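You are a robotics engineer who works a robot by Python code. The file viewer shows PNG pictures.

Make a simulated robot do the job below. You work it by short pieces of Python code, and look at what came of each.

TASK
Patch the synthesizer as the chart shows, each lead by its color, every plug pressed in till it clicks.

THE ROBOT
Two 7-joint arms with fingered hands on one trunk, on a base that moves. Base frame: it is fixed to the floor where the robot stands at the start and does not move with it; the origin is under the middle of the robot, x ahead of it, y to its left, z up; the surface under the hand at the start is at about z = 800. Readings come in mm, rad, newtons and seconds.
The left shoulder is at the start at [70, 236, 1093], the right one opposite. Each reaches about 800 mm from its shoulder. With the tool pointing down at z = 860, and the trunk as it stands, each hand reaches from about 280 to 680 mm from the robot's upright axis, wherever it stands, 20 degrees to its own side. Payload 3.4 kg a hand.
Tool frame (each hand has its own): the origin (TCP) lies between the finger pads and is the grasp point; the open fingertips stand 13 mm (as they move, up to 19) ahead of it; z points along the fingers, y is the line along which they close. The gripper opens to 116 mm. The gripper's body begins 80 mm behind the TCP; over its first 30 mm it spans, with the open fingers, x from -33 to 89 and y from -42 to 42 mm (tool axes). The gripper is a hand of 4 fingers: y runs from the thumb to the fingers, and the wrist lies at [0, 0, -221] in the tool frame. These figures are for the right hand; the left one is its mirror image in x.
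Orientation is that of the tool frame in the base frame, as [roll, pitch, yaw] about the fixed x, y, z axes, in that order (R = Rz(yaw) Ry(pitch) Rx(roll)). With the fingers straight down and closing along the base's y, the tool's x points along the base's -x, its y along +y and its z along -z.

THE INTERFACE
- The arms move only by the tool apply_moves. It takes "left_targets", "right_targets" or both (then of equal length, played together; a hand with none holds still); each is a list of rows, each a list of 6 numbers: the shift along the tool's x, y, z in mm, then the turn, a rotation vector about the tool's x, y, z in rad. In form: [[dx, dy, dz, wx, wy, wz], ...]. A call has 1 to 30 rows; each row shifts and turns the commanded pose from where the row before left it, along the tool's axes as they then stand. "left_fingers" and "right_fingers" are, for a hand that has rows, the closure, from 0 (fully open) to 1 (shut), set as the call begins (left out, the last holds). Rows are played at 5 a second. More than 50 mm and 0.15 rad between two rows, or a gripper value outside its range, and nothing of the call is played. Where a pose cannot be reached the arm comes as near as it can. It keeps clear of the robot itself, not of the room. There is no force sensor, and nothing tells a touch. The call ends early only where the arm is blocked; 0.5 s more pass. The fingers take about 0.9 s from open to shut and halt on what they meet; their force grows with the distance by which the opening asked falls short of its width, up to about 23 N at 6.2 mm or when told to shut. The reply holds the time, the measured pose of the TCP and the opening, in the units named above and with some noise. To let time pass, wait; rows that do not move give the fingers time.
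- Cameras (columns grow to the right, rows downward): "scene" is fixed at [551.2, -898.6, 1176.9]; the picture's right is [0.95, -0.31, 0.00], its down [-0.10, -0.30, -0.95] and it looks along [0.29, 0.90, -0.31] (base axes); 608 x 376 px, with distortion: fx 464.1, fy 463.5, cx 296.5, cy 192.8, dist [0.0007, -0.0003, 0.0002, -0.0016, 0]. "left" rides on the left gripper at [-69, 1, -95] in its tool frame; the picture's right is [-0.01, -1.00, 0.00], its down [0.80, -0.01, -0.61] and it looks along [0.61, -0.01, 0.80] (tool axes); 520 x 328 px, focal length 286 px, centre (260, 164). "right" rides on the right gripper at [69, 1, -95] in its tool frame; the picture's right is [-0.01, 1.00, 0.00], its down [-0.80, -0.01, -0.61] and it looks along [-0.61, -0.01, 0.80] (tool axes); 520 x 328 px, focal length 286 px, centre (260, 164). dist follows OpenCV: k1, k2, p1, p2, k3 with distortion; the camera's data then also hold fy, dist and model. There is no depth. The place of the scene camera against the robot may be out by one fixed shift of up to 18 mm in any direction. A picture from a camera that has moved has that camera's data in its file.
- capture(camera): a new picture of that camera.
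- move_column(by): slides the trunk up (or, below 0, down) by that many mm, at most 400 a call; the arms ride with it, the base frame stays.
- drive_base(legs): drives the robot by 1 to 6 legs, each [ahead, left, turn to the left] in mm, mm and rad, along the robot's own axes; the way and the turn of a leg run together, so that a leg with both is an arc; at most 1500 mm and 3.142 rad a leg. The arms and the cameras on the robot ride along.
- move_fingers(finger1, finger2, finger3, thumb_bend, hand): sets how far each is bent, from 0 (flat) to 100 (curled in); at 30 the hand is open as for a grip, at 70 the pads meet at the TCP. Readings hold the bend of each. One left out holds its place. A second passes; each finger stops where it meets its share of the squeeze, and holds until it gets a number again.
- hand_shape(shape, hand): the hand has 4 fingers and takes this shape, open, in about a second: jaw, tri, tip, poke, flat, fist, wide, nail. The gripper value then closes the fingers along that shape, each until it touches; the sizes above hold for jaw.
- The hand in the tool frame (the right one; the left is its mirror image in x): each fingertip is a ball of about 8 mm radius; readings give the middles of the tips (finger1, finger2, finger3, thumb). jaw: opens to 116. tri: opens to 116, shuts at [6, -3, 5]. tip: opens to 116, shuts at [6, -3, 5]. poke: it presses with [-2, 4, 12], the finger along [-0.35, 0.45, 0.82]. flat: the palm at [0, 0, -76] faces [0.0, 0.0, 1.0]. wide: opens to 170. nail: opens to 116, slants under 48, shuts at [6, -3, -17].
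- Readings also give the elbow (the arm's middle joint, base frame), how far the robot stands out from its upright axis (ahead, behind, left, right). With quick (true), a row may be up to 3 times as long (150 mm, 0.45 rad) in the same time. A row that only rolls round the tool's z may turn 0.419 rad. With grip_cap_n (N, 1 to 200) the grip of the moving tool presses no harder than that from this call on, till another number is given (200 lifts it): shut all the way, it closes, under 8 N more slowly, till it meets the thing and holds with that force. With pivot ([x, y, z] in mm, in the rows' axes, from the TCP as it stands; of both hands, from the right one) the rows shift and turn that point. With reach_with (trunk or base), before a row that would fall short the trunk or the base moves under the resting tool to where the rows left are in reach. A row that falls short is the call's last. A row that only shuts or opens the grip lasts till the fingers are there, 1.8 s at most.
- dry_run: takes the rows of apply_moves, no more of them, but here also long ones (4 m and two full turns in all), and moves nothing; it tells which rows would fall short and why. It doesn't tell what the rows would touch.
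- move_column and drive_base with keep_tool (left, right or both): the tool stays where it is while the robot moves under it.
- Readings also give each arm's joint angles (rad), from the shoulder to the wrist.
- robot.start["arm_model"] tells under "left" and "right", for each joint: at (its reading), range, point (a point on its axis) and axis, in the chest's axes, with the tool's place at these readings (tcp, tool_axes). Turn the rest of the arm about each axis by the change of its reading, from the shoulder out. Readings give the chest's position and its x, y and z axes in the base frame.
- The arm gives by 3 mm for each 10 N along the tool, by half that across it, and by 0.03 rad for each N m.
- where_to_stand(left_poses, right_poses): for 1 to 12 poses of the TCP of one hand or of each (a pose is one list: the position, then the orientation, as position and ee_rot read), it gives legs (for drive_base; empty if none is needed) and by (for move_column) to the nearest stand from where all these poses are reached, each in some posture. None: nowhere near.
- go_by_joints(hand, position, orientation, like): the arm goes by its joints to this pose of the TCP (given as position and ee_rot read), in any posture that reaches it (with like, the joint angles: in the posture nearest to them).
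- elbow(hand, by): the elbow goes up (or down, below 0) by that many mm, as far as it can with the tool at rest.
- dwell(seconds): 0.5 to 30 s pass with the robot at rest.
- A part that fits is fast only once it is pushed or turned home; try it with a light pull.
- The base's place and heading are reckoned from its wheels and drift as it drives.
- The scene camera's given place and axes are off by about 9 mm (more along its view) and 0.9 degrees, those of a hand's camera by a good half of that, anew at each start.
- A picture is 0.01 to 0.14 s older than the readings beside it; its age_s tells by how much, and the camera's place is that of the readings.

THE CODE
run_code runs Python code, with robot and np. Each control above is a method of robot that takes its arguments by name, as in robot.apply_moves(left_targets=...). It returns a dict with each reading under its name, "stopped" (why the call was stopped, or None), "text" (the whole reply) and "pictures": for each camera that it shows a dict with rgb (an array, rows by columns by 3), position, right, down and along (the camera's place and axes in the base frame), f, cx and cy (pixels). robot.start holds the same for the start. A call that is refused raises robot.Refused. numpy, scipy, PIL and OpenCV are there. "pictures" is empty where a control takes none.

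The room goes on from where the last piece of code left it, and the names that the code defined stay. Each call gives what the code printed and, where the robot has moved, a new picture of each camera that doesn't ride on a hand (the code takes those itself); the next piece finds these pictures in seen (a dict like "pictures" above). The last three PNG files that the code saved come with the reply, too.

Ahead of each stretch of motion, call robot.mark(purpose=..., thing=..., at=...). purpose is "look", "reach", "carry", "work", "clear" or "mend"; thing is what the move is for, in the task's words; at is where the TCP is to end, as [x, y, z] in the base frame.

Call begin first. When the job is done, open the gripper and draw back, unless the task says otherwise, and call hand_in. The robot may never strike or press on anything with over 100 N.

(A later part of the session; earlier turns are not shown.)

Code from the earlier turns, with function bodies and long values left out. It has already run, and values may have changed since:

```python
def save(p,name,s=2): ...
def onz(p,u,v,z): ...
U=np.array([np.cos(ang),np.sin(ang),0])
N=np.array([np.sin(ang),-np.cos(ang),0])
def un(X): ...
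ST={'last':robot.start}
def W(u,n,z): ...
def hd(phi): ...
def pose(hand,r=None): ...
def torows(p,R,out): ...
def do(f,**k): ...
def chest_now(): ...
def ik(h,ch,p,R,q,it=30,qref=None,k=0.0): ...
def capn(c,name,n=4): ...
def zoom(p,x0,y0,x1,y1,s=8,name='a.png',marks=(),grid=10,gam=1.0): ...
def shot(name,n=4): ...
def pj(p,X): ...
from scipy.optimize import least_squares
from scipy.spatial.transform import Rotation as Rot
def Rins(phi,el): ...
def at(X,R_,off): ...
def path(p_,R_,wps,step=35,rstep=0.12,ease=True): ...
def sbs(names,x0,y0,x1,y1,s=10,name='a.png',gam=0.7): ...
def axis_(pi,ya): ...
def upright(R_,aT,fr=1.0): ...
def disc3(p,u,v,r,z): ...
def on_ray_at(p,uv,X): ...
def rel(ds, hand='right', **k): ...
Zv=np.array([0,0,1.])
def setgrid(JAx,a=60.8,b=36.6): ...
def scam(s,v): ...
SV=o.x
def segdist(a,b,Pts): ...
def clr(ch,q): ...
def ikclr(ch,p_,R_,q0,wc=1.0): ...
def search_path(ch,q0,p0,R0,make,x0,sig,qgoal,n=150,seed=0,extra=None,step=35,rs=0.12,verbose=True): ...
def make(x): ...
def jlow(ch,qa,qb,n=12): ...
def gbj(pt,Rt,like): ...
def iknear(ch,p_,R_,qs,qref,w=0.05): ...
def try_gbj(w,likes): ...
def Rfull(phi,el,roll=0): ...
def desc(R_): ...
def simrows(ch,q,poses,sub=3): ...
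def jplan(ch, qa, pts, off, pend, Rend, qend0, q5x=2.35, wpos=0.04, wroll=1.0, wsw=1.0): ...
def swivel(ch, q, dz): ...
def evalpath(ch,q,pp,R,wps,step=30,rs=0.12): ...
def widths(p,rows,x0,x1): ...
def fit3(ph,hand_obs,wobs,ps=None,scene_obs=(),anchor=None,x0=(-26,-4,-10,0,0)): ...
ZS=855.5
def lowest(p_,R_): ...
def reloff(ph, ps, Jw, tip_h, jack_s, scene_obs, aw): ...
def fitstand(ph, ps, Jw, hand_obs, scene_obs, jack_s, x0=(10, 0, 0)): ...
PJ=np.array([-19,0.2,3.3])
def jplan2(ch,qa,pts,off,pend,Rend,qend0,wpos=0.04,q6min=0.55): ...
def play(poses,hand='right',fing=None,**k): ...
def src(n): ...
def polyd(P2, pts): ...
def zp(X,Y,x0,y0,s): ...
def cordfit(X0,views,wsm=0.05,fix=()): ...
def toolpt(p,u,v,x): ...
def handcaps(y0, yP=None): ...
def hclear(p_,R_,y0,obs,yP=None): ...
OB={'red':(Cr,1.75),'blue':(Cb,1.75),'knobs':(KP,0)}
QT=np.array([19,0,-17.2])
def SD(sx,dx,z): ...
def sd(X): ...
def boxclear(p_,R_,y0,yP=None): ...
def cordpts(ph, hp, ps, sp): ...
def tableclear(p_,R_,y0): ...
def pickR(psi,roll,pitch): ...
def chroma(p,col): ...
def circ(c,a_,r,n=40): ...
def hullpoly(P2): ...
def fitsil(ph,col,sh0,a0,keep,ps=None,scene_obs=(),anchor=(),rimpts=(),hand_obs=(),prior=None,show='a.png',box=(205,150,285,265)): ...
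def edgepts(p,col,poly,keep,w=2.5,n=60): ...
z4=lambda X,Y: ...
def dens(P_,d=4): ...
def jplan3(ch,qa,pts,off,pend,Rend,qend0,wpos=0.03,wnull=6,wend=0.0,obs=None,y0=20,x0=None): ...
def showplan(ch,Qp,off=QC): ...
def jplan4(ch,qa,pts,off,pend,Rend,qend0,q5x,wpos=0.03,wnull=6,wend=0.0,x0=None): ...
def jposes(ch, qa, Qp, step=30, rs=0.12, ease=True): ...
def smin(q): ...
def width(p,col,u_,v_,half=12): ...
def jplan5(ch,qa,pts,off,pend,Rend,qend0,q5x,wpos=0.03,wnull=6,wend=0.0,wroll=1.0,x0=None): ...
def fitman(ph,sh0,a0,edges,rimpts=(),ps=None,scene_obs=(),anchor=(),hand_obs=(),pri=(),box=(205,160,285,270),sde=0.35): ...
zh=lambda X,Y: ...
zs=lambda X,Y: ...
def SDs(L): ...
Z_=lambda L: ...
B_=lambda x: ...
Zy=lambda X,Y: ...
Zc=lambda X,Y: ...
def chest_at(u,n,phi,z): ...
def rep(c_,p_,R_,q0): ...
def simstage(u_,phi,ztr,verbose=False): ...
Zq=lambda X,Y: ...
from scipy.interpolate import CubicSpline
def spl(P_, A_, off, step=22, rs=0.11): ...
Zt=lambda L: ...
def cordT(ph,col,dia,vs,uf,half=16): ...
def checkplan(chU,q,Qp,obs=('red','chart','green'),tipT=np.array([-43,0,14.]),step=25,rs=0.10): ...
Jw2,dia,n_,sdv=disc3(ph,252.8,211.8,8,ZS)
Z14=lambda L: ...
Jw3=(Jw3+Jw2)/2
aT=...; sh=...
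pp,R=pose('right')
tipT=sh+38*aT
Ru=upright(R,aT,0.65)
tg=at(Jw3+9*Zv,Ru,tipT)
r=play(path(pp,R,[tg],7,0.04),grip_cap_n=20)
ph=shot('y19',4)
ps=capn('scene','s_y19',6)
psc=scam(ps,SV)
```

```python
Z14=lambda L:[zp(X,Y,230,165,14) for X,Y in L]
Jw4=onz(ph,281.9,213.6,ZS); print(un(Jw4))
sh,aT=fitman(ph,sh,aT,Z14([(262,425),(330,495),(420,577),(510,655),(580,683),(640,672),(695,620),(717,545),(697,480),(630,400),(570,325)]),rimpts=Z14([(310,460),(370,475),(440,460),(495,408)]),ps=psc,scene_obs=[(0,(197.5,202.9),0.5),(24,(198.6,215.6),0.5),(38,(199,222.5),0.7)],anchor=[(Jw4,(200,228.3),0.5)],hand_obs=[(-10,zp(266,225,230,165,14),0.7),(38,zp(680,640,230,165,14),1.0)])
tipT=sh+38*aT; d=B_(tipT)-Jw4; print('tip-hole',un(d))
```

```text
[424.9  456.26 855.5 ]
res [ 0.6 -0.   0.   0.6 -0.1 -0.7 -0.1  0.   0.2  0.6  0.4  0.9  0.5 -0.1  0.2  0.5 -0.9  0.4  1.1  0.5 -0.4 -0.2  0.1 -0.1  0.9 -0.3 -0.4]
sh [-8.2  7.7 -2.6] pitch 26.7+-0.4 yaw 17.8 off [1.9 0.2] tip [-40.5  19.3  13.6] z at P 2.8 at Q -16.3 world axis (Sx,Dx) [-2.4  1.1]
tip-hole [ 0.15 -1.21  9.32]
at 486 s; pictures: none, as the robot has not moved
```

```python
pp,R=pose('right'); print(boxclear(pp-13.5*Zv,R,8,28))
robot.mark(purpose='work',thing='yellow plug into WOBBLE OUT',at=[float(x) for x in pp-14*Zv])
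r=rel([1.1*N-0.15*U-4*Zv,-5*Zv,-5*Zv])
ph=shot('y20',4); ps=capn('scene','s_y20',5); psc=scam(ps,SV)
zoom(ph,230,165,300,225,s=14,name='a.png',grid=5,gam=0.8,marks=[tuple(pj(ph,Jw4)),tuple(pj(ph,B_(sh+24*aT)))+((0,255,255),)]); zoom(ps,180,180,220,240,s=14,name='b.png',grid=5)
```

```text
(np.float64(11.6), 'P+p')
t 487.1 None un [432.1 461.4 896.3] tips [[18.9, 9.0, -17.1], [-18.5, 28.0, 3.8], [-19.4, -25.9, 4.2], [19.5, -7.2, -15.6]]
zoom a.png px = 230-0.5+X/14, 165-0.5+Y/14
zoom b.png px = 180-0.5+X/14, 180-0.5+Y/14
at 487 s; pictures: scene, a.png, b.png
```

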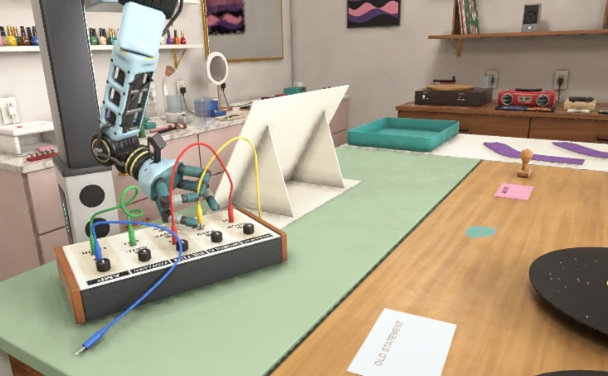

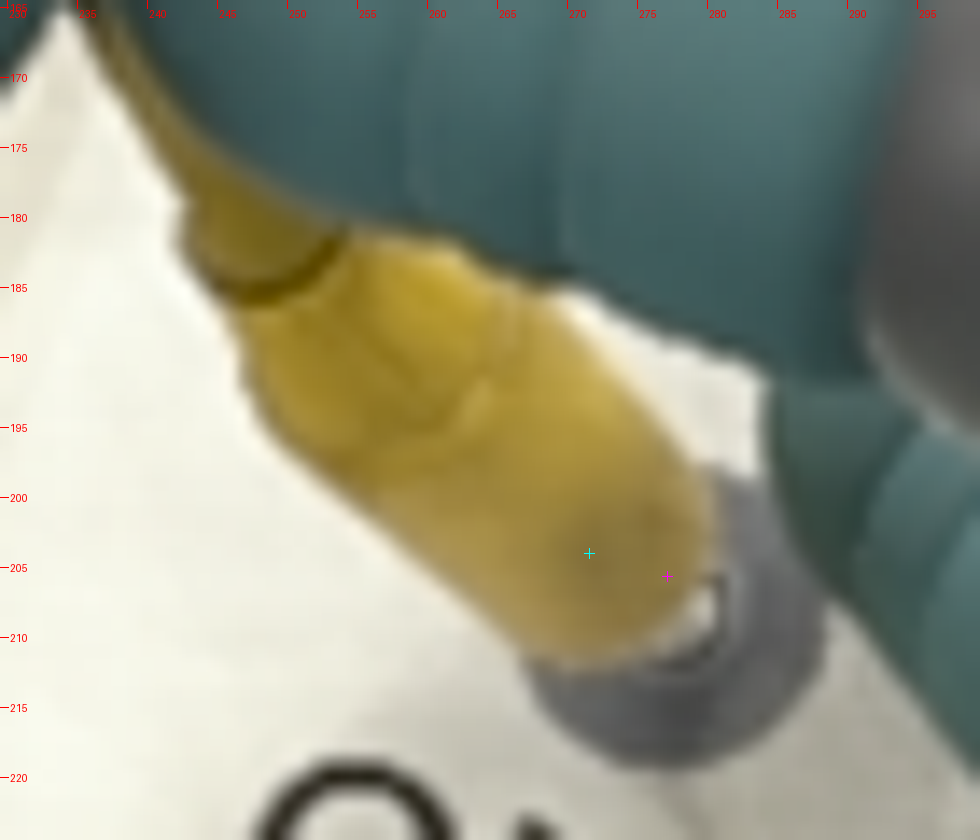

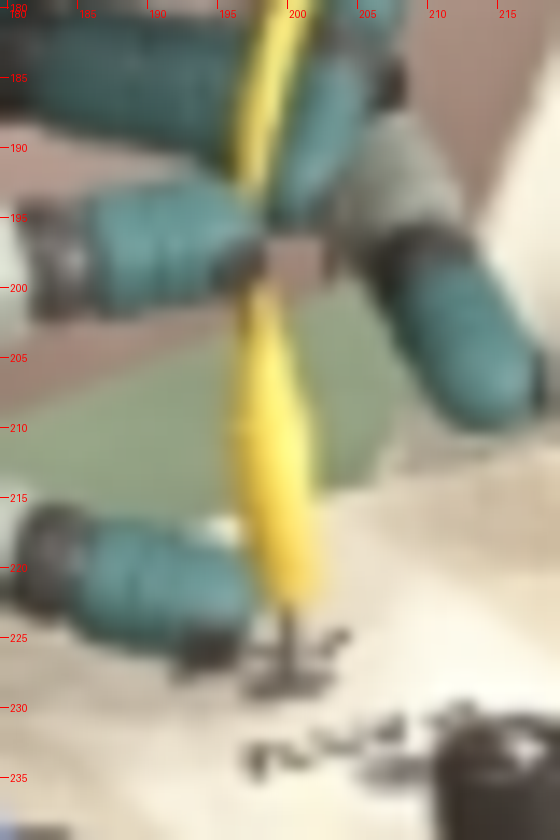

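```python
def lineup(Jx,sh,ph,frac=0.9,down=3.0,n=4):
    pp,R=pose('right'); Qw=pp+R@QT
    shw=ph['t']+ph['R']@sh; axw=Jx-shw; gap0=np.linalg.norm(axw)-24; axw/=np.linalg.norm(axw); print('gap %.1f'%gap0,'axis',un(axw).round(3))
    Pw=pp+R@PJ; Pon=shw+axw*((Pw-shw)@axw); print('L at P %.1f'%((Pw-shw)@axw),'off',(R.T@(Pon-Pw)).round(1))
    v1=Pw-Qw; v2=Pon-Qw; ax=np.cross(v1,v2); ang=np.arcsin(np.linalg.norm(ax)/np.linalg.norm(v1)/np.linalg.norm(v2)); ax/=np.linalg.norm(ax); print('angle %.1f'%np.degrees(ang))
    fs=(1-np.cos(np.pi*np.arange(1,n+1)/n))/2
    return [at(Qw-down*min(1,(i+1)/2)*Zv,Rot.from_rotvec(ax*ang*frac*f).as_matrix()@R,QT) for i,f in enumerate(fs)]
Jw5=onz(ph,277.2,208.2,ZS); print(un(Jw5))
P_=lineup(Jw5,sh,ph,0.9,3.0,5); print(desc(P_[-1][1]),[boxclear(*x,8,28) for x in P_],hclear(*P_[-1],8,{k:OB[k] for k in ('red','g1')},yP=28))
r=play(P_)
ph=shot('y21',3); ps=capn('scene','s_y21',4); psc=scam(ps,SV)
zoom(ph,205,160,285,240,s=12,name='a.png',grid=5,gam=0.7,marks=[tuple(pj(ph,Jw5)),tuple(pj(ph,B_(PJ)))+((0,255,255),)]); zoom(ps,180,180,220,240,s=14,name='b.png',grid=5)
```

```text
[424.97 454.87 855.5 ]
gap 9.3 axis [-0.06  0.01 -1.  ]
L at P 9.8 off [ 2.5 10.1 -2.5]
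angle 14.3
[-0.61 27.83  2.72] [(np.float64(9.8), 'P+p'), (np.float64(11.9), 'P+p'), (np.float64(13.7), 'P+d'), (np.float64(15.2), 'P+d'), (np.float64(15.8), 'P+d')] {'red': (np.float64(19.0), 'Q+p'), 'g1': (np.float64(25.0), 'P+p')}
t 488.5 None [427.9 460.1 892.6] [426.7 460.7 892.3] [-0.574, 0.995, -1.225, 1.529, 2.478, 1.607, 1.569]
zoom a.png px = 205-0.5+X/12, 160-0.5+Y/12
zoom b.png px = 180-0.5+X/14, 180-0.5+Y/14
at 489 s; pictures: scene, a.png, b.png
```

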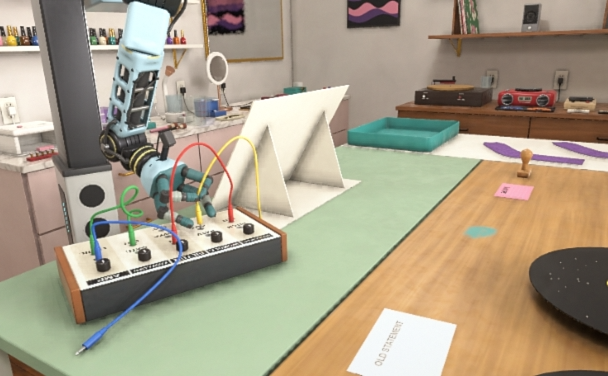

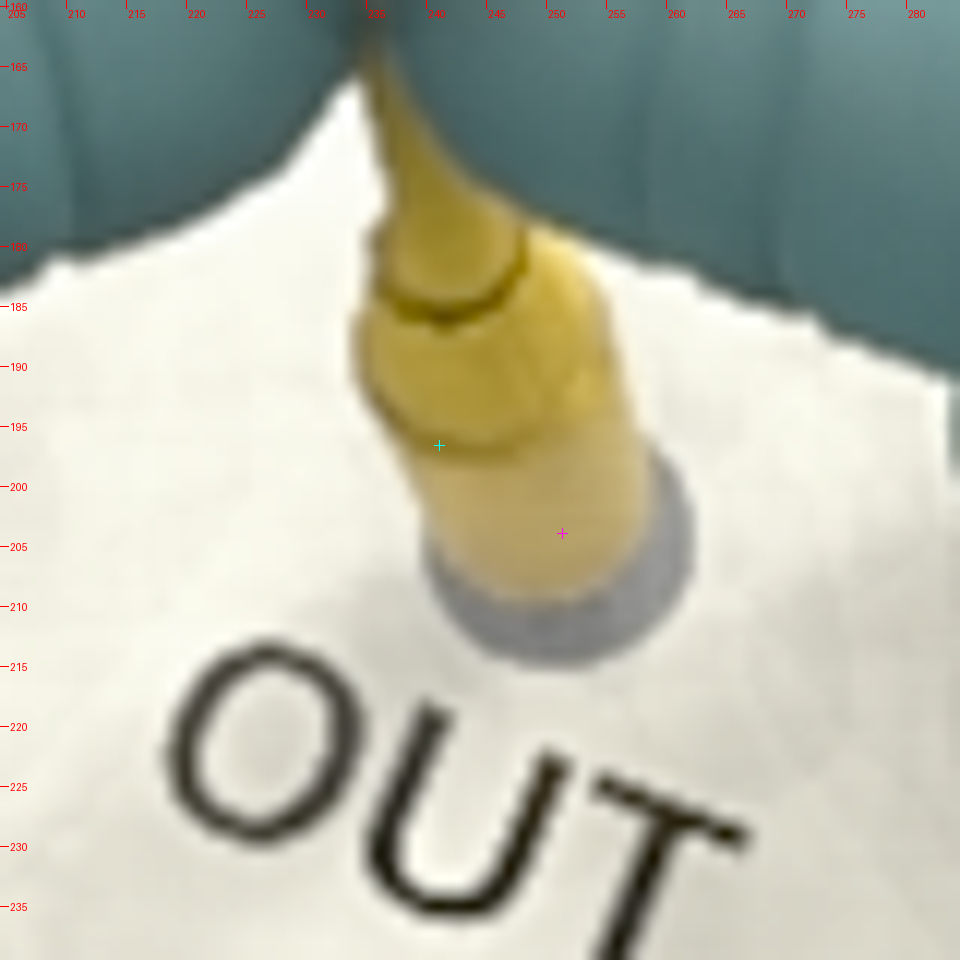

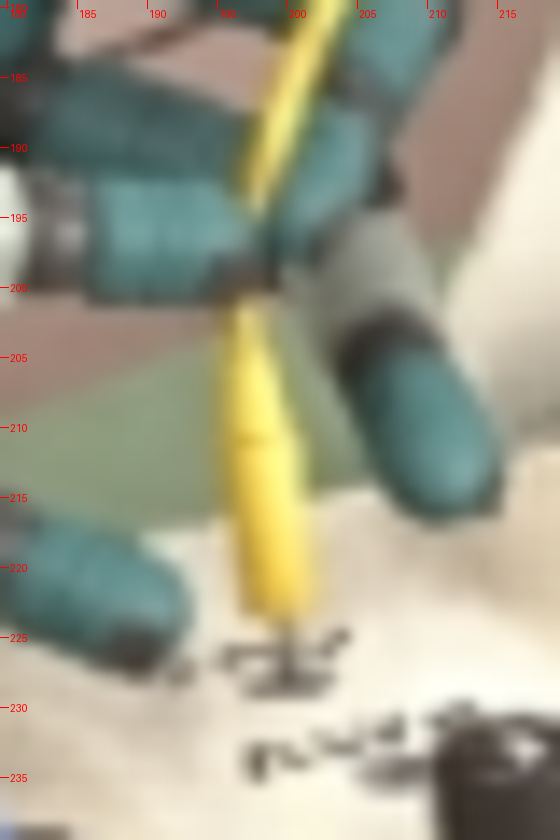

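```python
r=do(robot.apply_moves,right_targets=[[0,2.3,0,0,0,0]])
r=do(robot.move_fingers,finger2=76,finger3=76,hand='right'); print(r['t'],r['right_fingertips'],r['right_bend'])
ph=shot('y22',3); ps=capn('scene','s_y22',4); psc=scam(ps,SV)
zoom(ph,200,160,280,240,s=12,name='a.png',grid=5,gam=0.7); zoom(ps,180,180,220,240,s=14,name='b.png',grid=5)
pp,R=pose('right'); print('P height',(pp+R@PJ)[2]-ZS)
```

```text
490.1 [[18.9, 9.0, -17.1], [-19.0, 11.5, 2.5], [-18.8, -9.0, 2.5], [19.5, -7.2, -15.6]] [74.0, 68.0, 70.0, 54.0]
zoom a.png px = 200-0.5+X/12, 160-0.5+Y/12
zoom b.png px = 180-0.5+X/14, 180-0.5+Y/14
P height 17.96697677032728
at 490 s; pictures: scene, a.png, b.png
```

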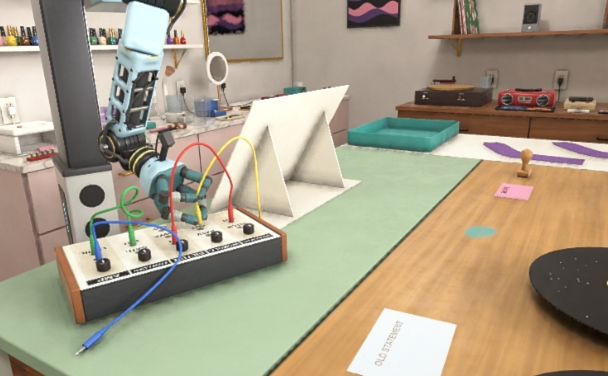

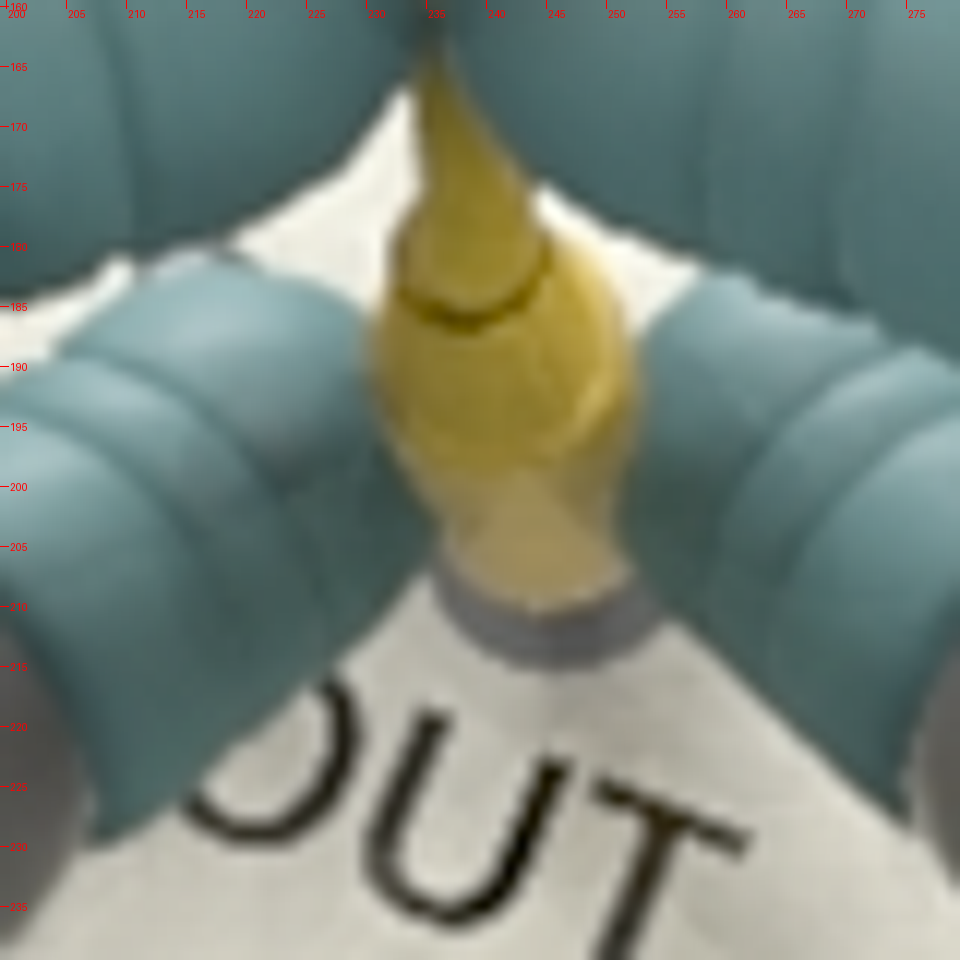

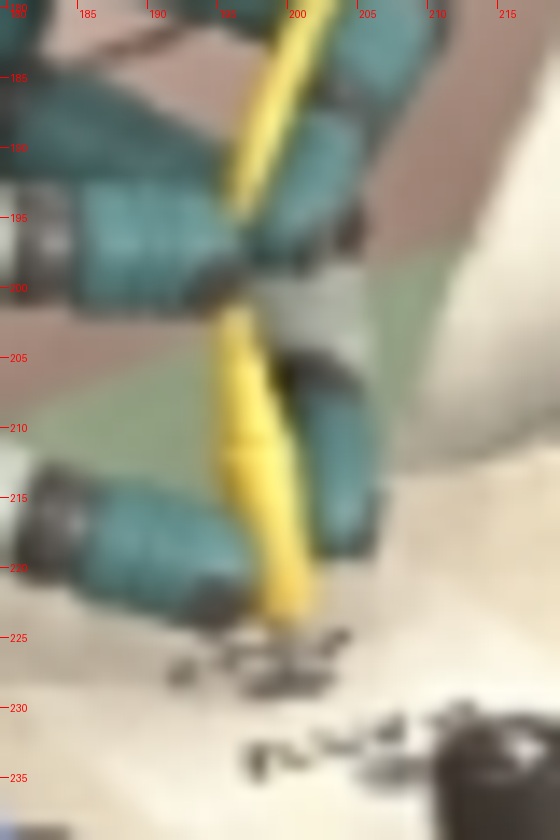

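```python
robot.mark(purpose='work',thing='yellow plug into WOBBLE OUT',at=[float(x) for x in pp-10*Zv])
r=rel([-3*Zv,-4*Zv,-4*Zv])
ph=shot('y23',3); ps=capn('scene','s_y23',4); psc=scam(ps,SV)
zoom(ph,200,160,280,240,s=12,name='a.png',grid=5,gam=0.7); zoom(ps,180,180,240,240,s=14,name='b.png',grid=5)
pp,R=pose('right'); print('P height',(pp+R@PJ)[2]-ZS)
```

```text
t 491.4 None un [424.6 460.3 883.1] tips [[18.9, 9.0, -17.1], [-18.7, 10.8, 2.1], [-18.8, -9.0, 2.5], [18.3, -6.9, -17.2]]
zoom a.png px = 200-0.5+X/12, 160-0.5+Y/12
zoom b.png px = 180-0.5+X/14, 180-0.5+Y/14
P height 9.255120185854594
at 491 s; pictures: scene, a.png, b.png
```

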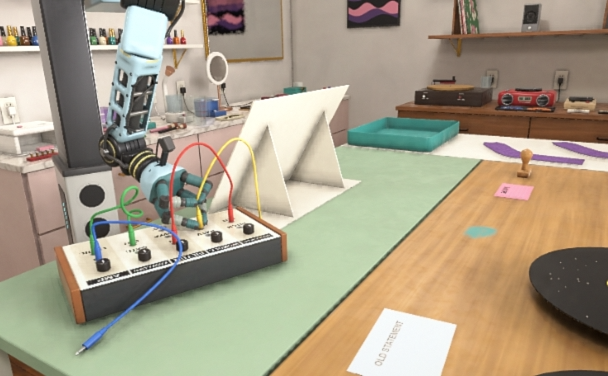

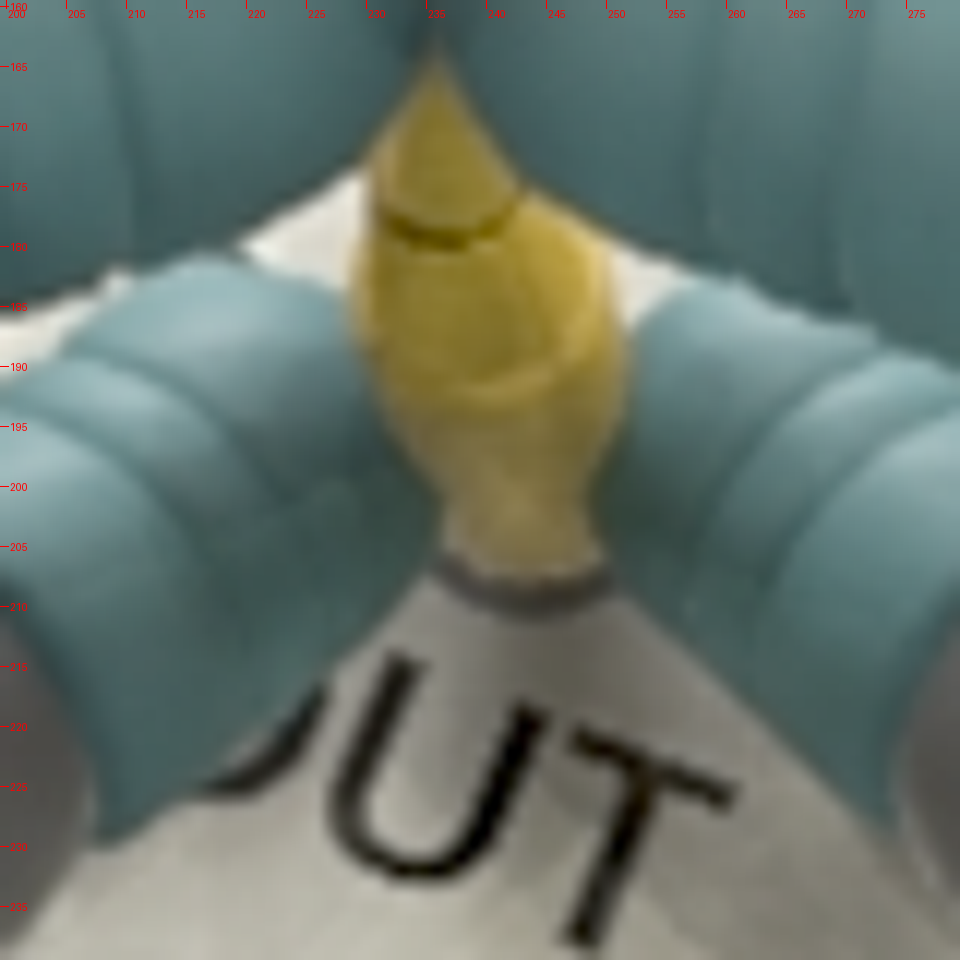

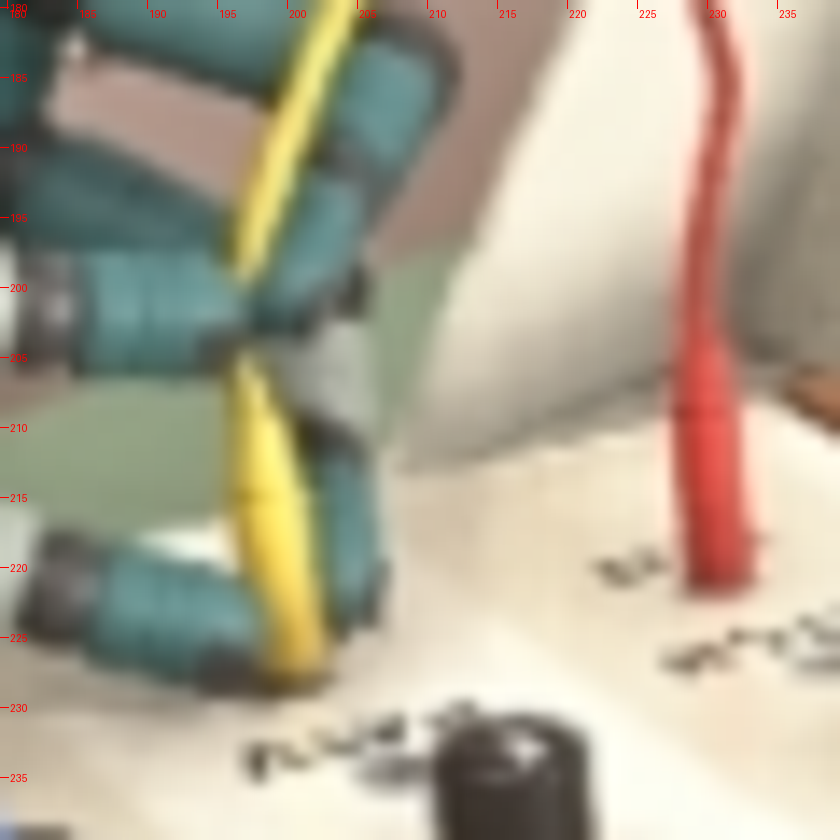

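```python
r=rel([-2.3*Zv])
ph1=shot('y24',3); ps1=capn('scene','s_y24',4)
robot.mark(purpose='work',thing='light pull on the yellow plug in WOBBLE OUT',at=[float(x) for x in pose('right')[0]+3*Zv])
r=rel([3.3*Zv,3.3*Zv])
ph2=shot('y25',3); ps2=capn('scene','s_y25',4)
sbs(['y23','y24','y25'],222,170,262,222,s=10,name='a.png'); sbs(['s_y23','s_y24','s_y25'],186,195,216,240,s=13,name='b.png',gam=1)
```

```text
t 492.0 None un [425.2 460.5 882.1] tips [[18.9, 9.0, -17.1], [-18.7, 10.8, 2.1], [-18.8, -9.0, 2.5], [18.3, -6.9, -17.2]]
t 493.0 None un [424.2 462.  884.1] tips [[18.9, 9.0, -17.1], [-18.7, 10.8, 2.1], [-18.9, -9.9, 2.0], [18.9, -6.7, -15.2]]
at 493 s; pictures: scene, a.png, b.png
```

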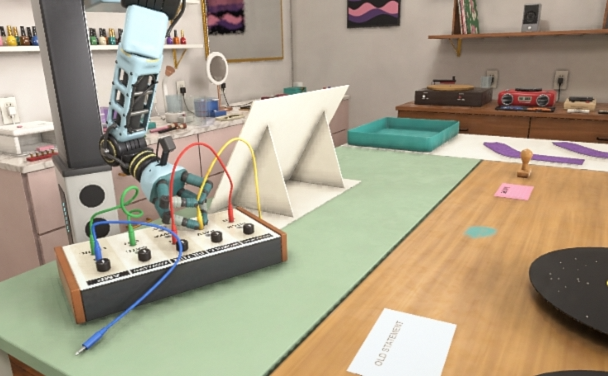

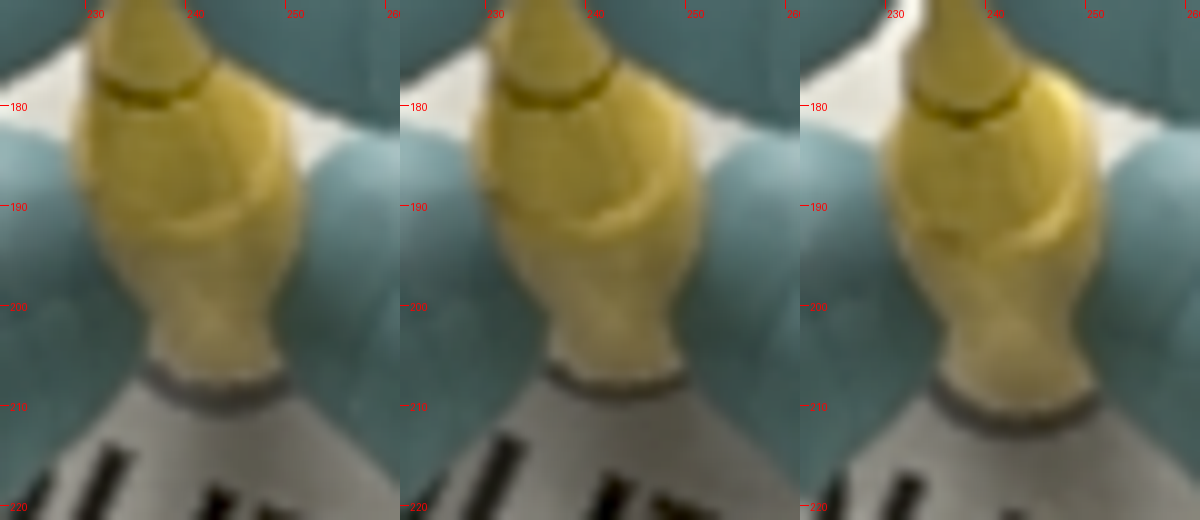

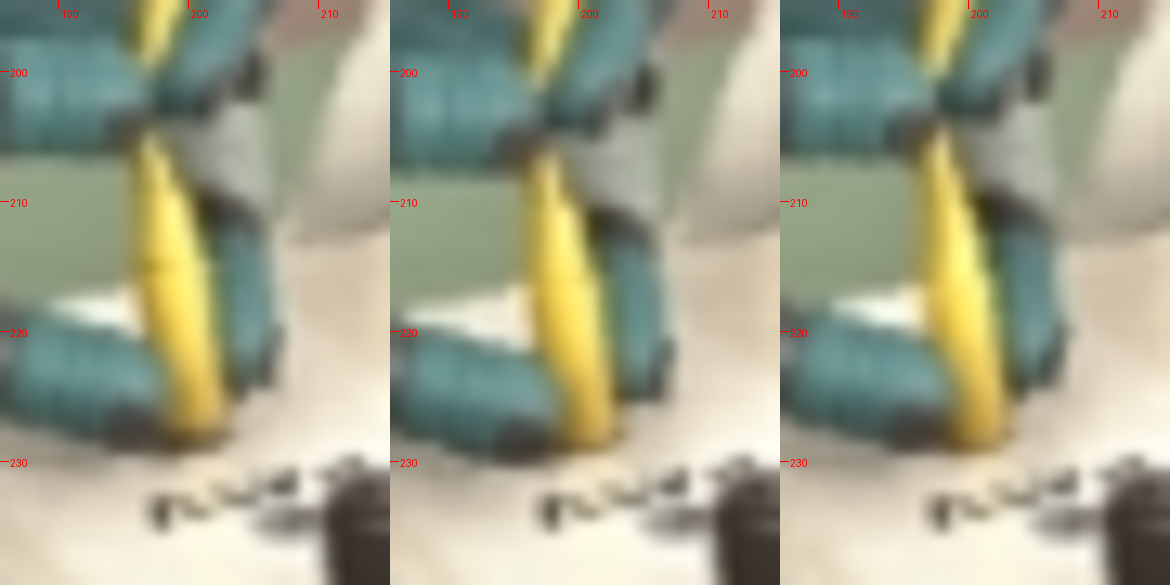

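```python
pp,R=pose('right')
robot.mark(purpose='clear',thing='yellow plug in WOBBLE OUT',at=[float(x) for x in pp-30*hd(0)+25*Zv])
r=do(robot.apply_moves,right_targets=[[0,0,0,0,0,0]],right_fingers=0.72)
print(r['t'],r['right_fingertips'])
ph=shot('y26',3); ps=capn('scene','s_y26',4); psc=scam(ps,SV); save(ph,'a.png',2); zoom(ps,150,110,330,260,s=6,name='b.png')
```

```text
493.8 [[19.0, 24.2, -17.7], [-18.5, 23.3, -19.9], [-18.5, -23.8, -19.2], [19.6, -25.1, -17.0]]
zoom b.png px = 150-0.5+X/6, 110-0.5+Y/6
at 494 s; pictures: scene, a.png, b.png
```

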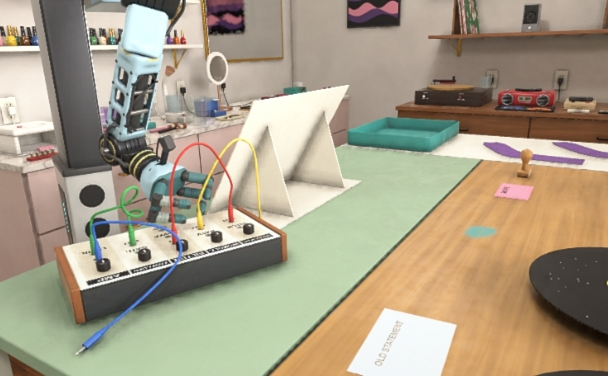

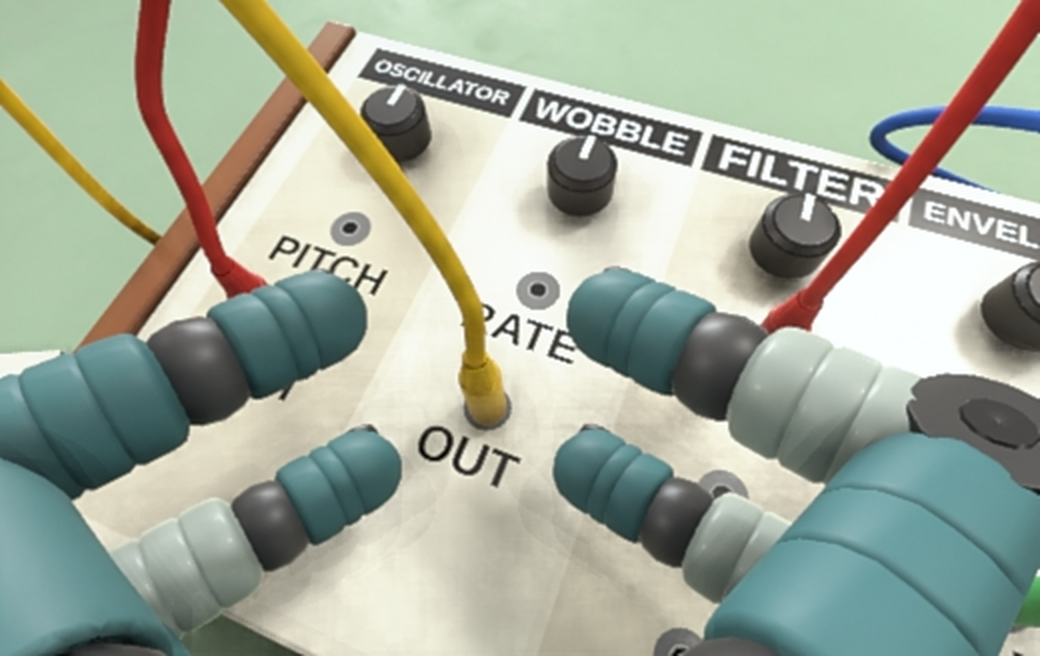

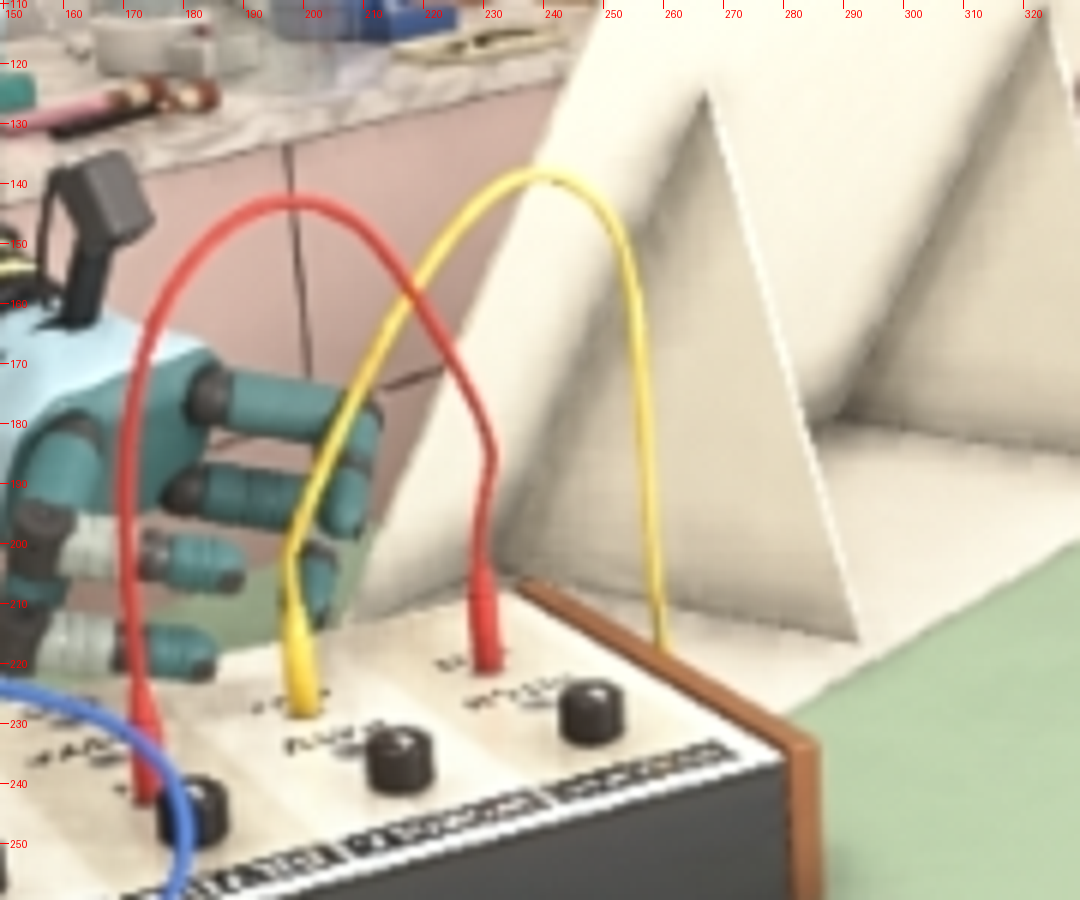

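```python
ph=shot('y26',4); ps=capn('scene','s_y26',8); psc=scam(ps,SV)
off3=np.array([200.0,228.3])-pj(psc,onz(ph,244,205.5,ZS)); print(off3,un(onz(ph,244,205.5,ZS)))
zoom(ph,0,20,110,140,s=8,name='a.png',grid=10); zoom(ps,240,190,280,235,s=18,name='b.png',grid=5)
Zs=lambda L:np.array([zp(X,Y,150,110,6) for X,Y in L])
spY=Zs([(293,560),(330,455),(380,340),(430,255),(480,200),(540,175),(590,195),(622,245),(637,320),(646,420),(652,520),(659,620),(663,655),(667,720),(670,790)])
Xd=cordpts(ph,[(2,42.5),(15,59),(30,77),(50,98),(65,111),(78,120)],psc,spY[7:]-off3)
print([(un(x).round(0).tolist(),sd(x).tolist()) for x in Xd])
Xu=np.array([onz(ph,u_,v_,least_squares(lambda z:polyd(spY[:6]-off3,[pj(psc,onz(ph,u_,v_,z[0]))]),[930.]).x[0]) for u_,v_ in [(235,158),(222,127),(195,90),(160,50),(125,3)]])
print([(un(x).round(0).tolist(),sd(x).tolist()) for x in Xu])
print('cheek outer',sd(onz(ph,78,121,ZS+2.5)),sd(onz(ph,165,11,ZS+2.5)))
```

```text
[3.13 0.61] [424.56 453.89 855.5 ]
zoom a.png px = 0-0.5+X/8, 20-0.5+Y/8
zoom b.png px = 240-0.5+X/18, 190-0.5+Y/18
[([520.0, 514.0, 912.0], [3.4, -98.6, 912.4]), ([521.0, 513.0, 904.0], [4.1, -99.9, 904.1]), ([523.0, 512.0, 893.0], [4.9, -101.2, 893.5]), ([524.0, 511.0, 878.0], [5.7, -102.2, 878.2]), ([524.0, 511.0, 866.0], [5.9, -102.1, 866.1]), ([523.0, 512.0, 855.0], [5.9, -101.1, 855.3])]
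[([423.0, 457.0, 905.0], [-108.2, -109.3, 904.8]), ([426.0, 462.0, 918.0], [-103.7, -105.8, 917.9]), ([431.0, 466.0, 932.0], [-97.4, -104.7, 932.4]), ([437.0, 469.0, 945.0], [-90.8, -104.4, 944.6]), ([441.0, 472.0, 955.0], [-85.5, -103.2, 955.0])]
cheek outer [   2.7 -102.5  858. ] [  0.8  -3.1 858. ]
at 494 s; pictures: a.png, b.png
```

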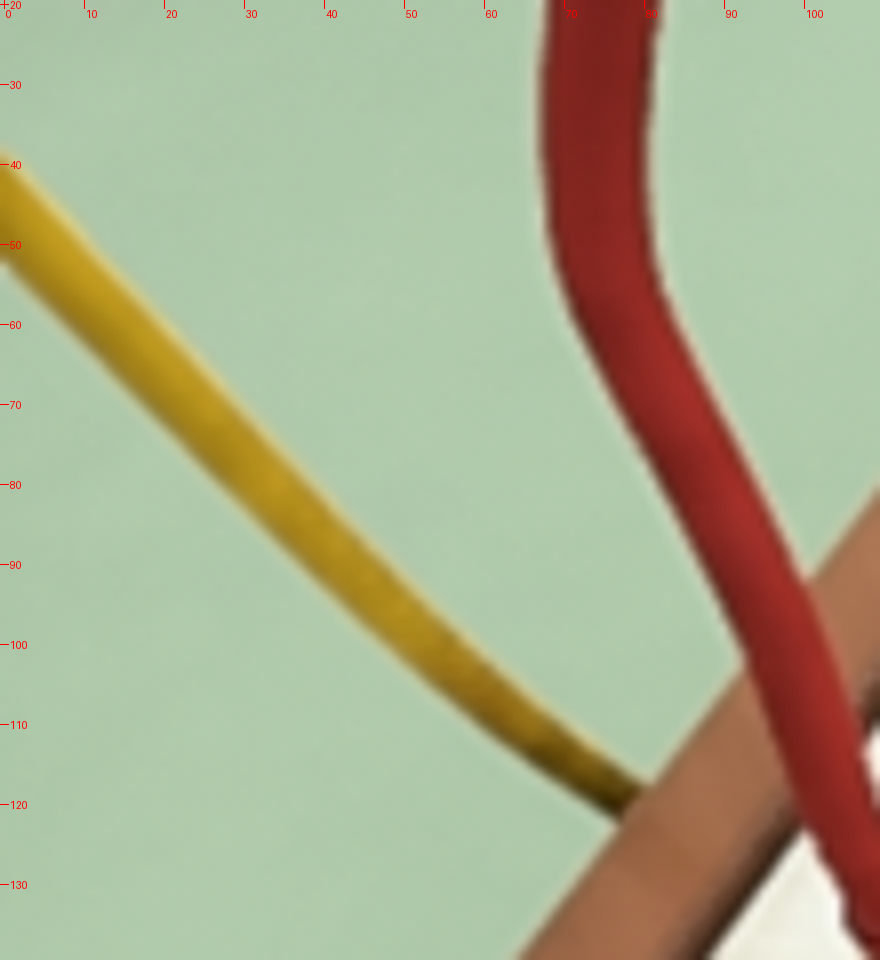

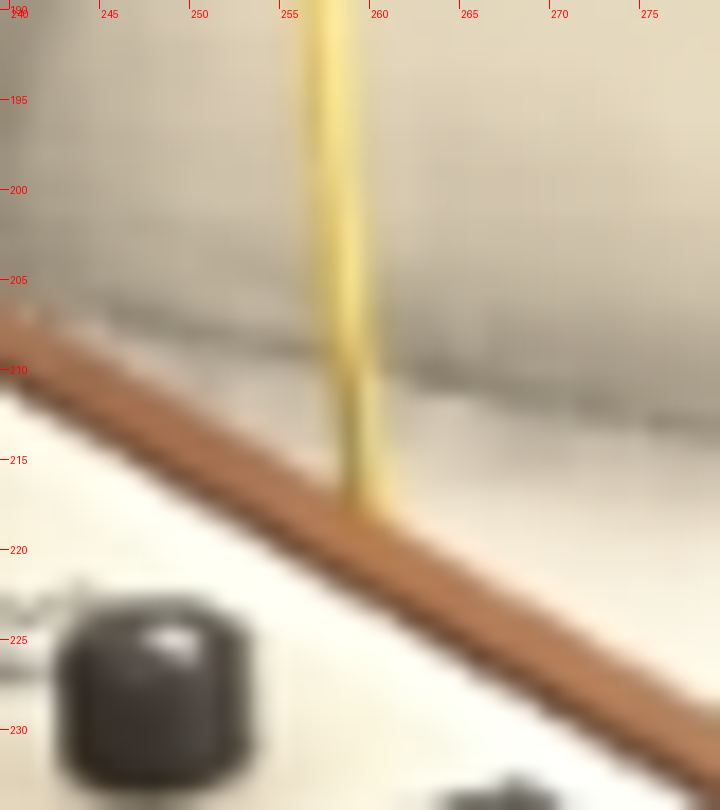

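```python
ch=chest_now(); q=np.array(ST['last']['right_joint angles']); pp,R=pose('right'); q,_=ik('right',ch,pp,R,q)
QR=np.array([19,0,-7.]); print(un(pp+R@QR),desc(R),'cord in tool',[(R.T@(x-pp)).round(0).tolist() for x in Xu[:3]])
def rspl(P_,A_,off):
    P_=np.array(P_); A_=np.array(A_,float); t=np.r_[0,np.cumsum(np.linalg.norm(np.diff(P_,axis=0),axis=1)+1e-3)]
    cp=CubicSpline(t,P_,bc_type='natural'); ca=CubicSpline(t,A_,bc_type='natural'); ts=np.linspace(0,t[-1],60)
    return [at(cp(x),Rins(*ca(x)),off) for x in ts]
X0=pp+R@QR
W_=rspl([X0,W(428,448,950),W(435,420,1005),W(432,390,1050),W(420,365,1075)],[(-1,28),(0,32),(3,40),(6,48),(8,52)],QR)
poses=path(pp,R,W_[1:],16,0.08); Qs,e=simrows(ch,q,poses)
for (p_,R_),qq in zip(poses,Qs): print(un(p_+R_@QR).round(0),qq.round(2),clr(ch,qq).round(0),{k:(float(v[0]),v[1]) for k,v in hclear(p_+R_@[0,0,20],R_,8,{k:OB[k] for k in ('red','chart')},yP=24).items() if v[0]<40})
print(robot.dry_run(right_targets=torows(pp,R,poses)[:30])['text'][:300])
```

```text
[423.95 464.37 905.34] [-0.74 28.01  2.62] cord in tool [[15.0, 1.0, -13.0], [29.0, -2.0, -15.0], [43.0, -8.0, -18.0]]
[424. 463. 908.] [-0.57  0.99 -1.22  1.51  2.48  1.59  1.53] [274. 215. 166.] {'red': (1.0, 'Q+p')}
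[425. 459. 922.] [-0.59  1.04 -1.23  1.6   2.49  1.62  1.52] [281. 222. 165.] {'red': (5.0, 'Q+p')}
[426. 454. 936.] [-0.62  1.09 -1.24  1.69  2.49  1.64  1.52] [289. 228. 164.] {'red': (9.5, 'Q+p')}
[428. 448. 950.] [-0.64  1.14 -1.24  1.78  2.49  1.66  1.51] [297. 233. 163.] {'red': (14.4, 'Q+p')}
[430. 442. 963.] [-0.66  1.19 -1.25  1.86  2.48  1.67  1.51] [304. 239. 162.] {'red': (19.9, 'Q+p')}
[432. 436. 976.] [-0.68  1.24 -1.27  1.94  2.47  1.69  1.51] [312. 245. 160.] {'red': (26.0, 'Q+m')}
[433. 429. 989.] [-0.7   1.29 -1.28  2.01  2.46  1.69  1.51] [319. 252. 158.] {'red': (30.9, 'Q+m')}
[ 435.  422. 1002.] [-0.72  1.34 -1.3   2.09  2.44  1.7   1.52] [327. 260. 157.] {'red': (33.1, 'Q+d')}
[ 436.  414. 1015.] [-0.74  1.39 -1.32  2.15  2.42  1.7   1.52] [334. 268. 157.] {'red': (38.4, 'Q+d')}
[ 436.  407. 1027.] [-0.76  1.43 -1.34  2.22  2.4   1.7   1.53] [341. 278. 159.] {}
[ 434.  398. 1039.] [-0.79  1.47 -1.36  2.27  2.37  1.7   1.54] [347. 288. 164.] {}
[ 432.  390. 1050.] [-0.81  1.51 -1.39  2.31  2.33  1.7   1.55] [352. 298. 171.] {}
[ 428.  380. 1061.] [-0.84  1.52 -1.42  2.34  2.28  1.71  1.56] [355. 309. 180.] {}
[ 423.  370. 1070.] [-0.87  1.53 -1.45  2.36  2.24  1.73  1.56] [357. 319. 190.] {}
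[ 420.  365. 1075.] [-0.89  1.53 -1.46  2.37  2.21  1.73  1.56] [358. 323. 196.] {}
every row is in reach
right fingertips at the last pose, as now bent (base frame): [[535.0, -32.0, 1083.0], [513.0, -11.0, 1061.0], [545.0, 24.0, 1061.0], [569.0, 3.0, 1083.0]]
at 494 s; pictures: scene
```

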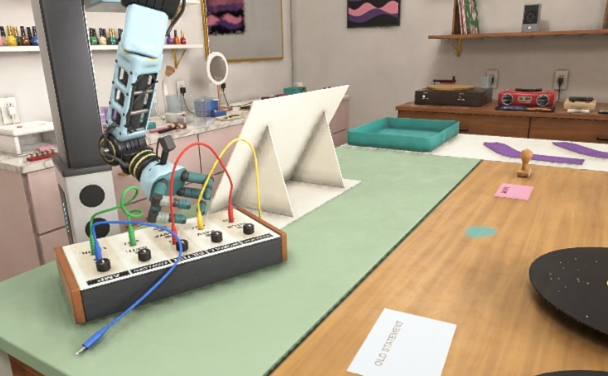

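```python
robot.mark(purpose='reach',thing='cord of the yellow lead, to draw its free plug out from beside the cheek',at=[float(x) for x in pp])
r=do(robot.move_fingers,finger1=72,thumb_bend=72,hand='right'); print(r['t'],r['right_fingertips'],r['right_bend'])
ph=shot('y27',2); ps=capn('scene','s_y27',2); save(ph,'a.png',2); zoom(ps,150,110,330,260,s=6,name='b.png')
```

```text
495.3 [[19.1, 9.7, -9.6], [-18.9, 23.6, -16.7], [-18.8, -23.6, -16.9], [18.9, -1.8, 0.6]] [72.0, 62.0, 62.0, 81.0]
zoom b.png px = 150-0.5+X/6, 110-0.5+Y/6
at 495 s; pictures: scene, a.png, b.png
```

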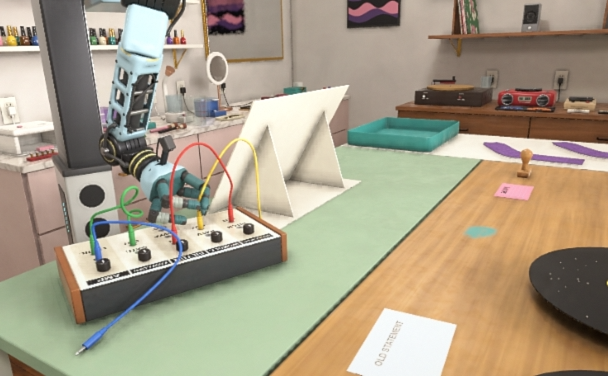

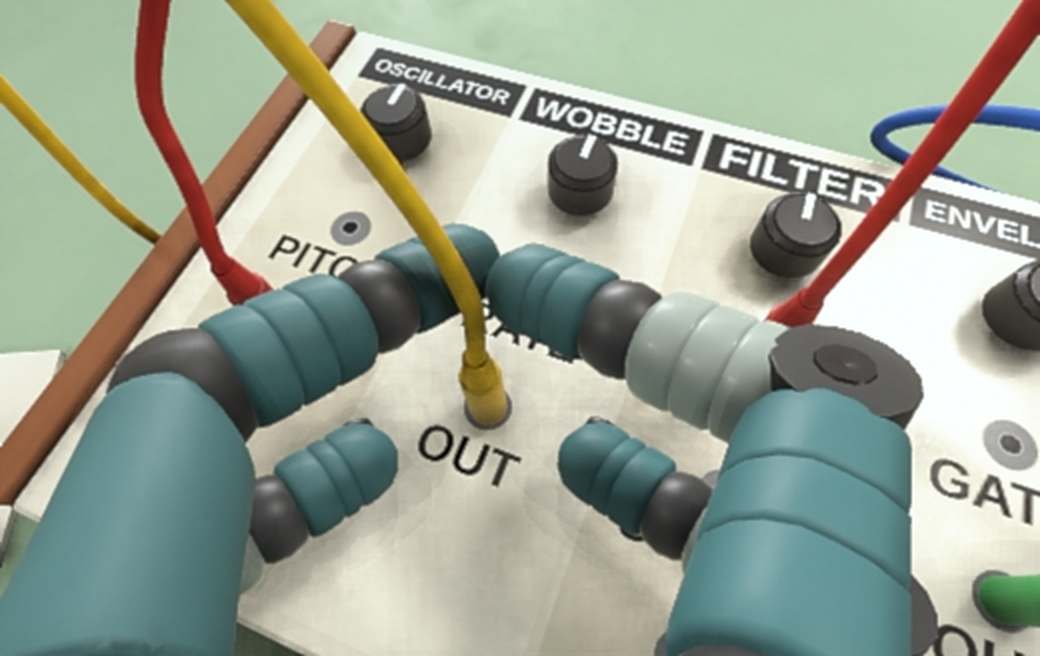

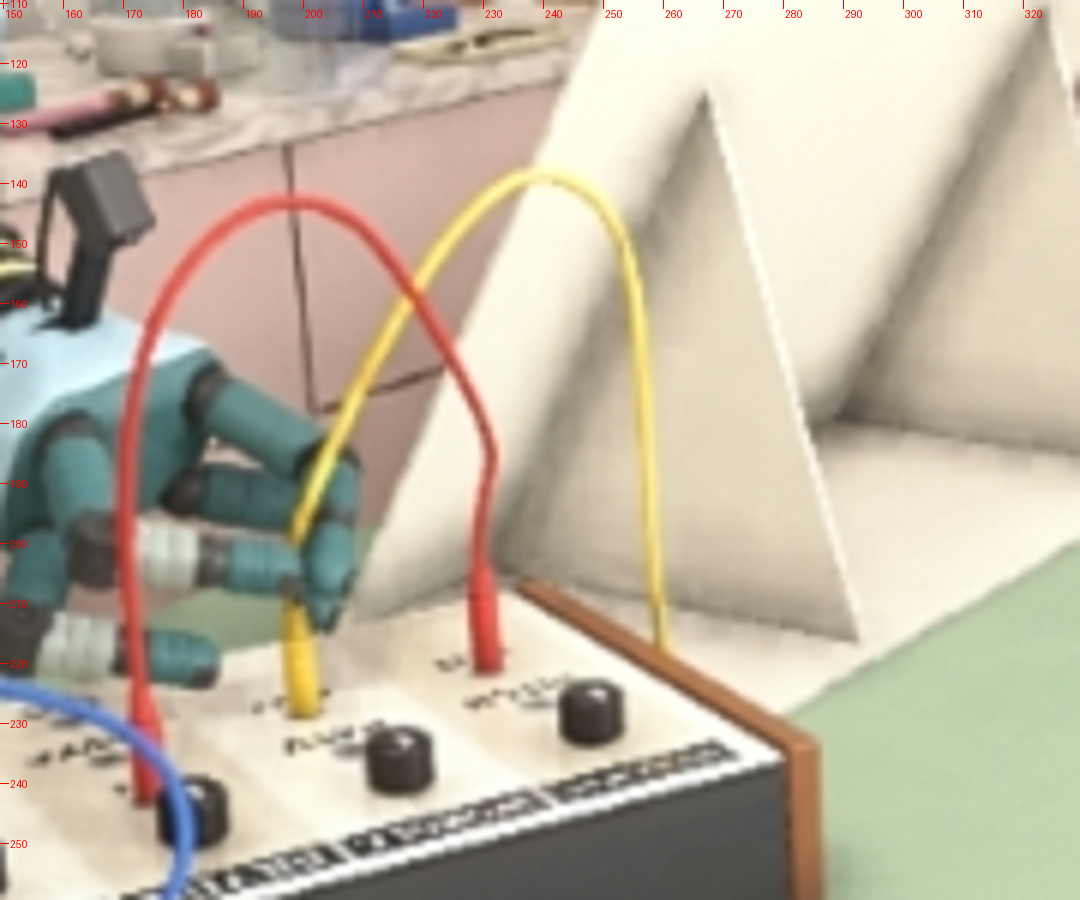

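```python
pp,R=pose('right')
W_=rspl([pp+R@QR,W(430,452,950),W(438,428,1000),W(436,402,1040)],[(-1,28),(0,32),(3,40),(6,46)],QR)
robot.mark(purpose='carry',thing='free end of the yellow lead to the table in front',at=[float(x) for x in W_[-1][0]])
r=play(path(pp,R,W_[1:],13,0.07)); print(r['right_fingertips'])
ph=shot('y28',1); ps=capn('scene','s_y28',1); save(ph,'a.png',2); zoom(ps,130,70,330,260,s=5,name='b.png')
```

```text
t 499.0 None [ 434.6  393.8 1022.1] [ 435.1  393.2 1021.8] [-0.771, 1.475, -1.386, 2.255, 2.353, 1.698, 1.548]
[[19.2, 6.5, 3.1], [-18.9, 23.6, -16.7], [-18.8, -23.6, -16.9], [18.8, -8.8, 3.9]]
zoom b.png px = 130-0.5+X/5, 70-0.5+Y/5
at 499 s; pictures: scene, a.png, b.png
```

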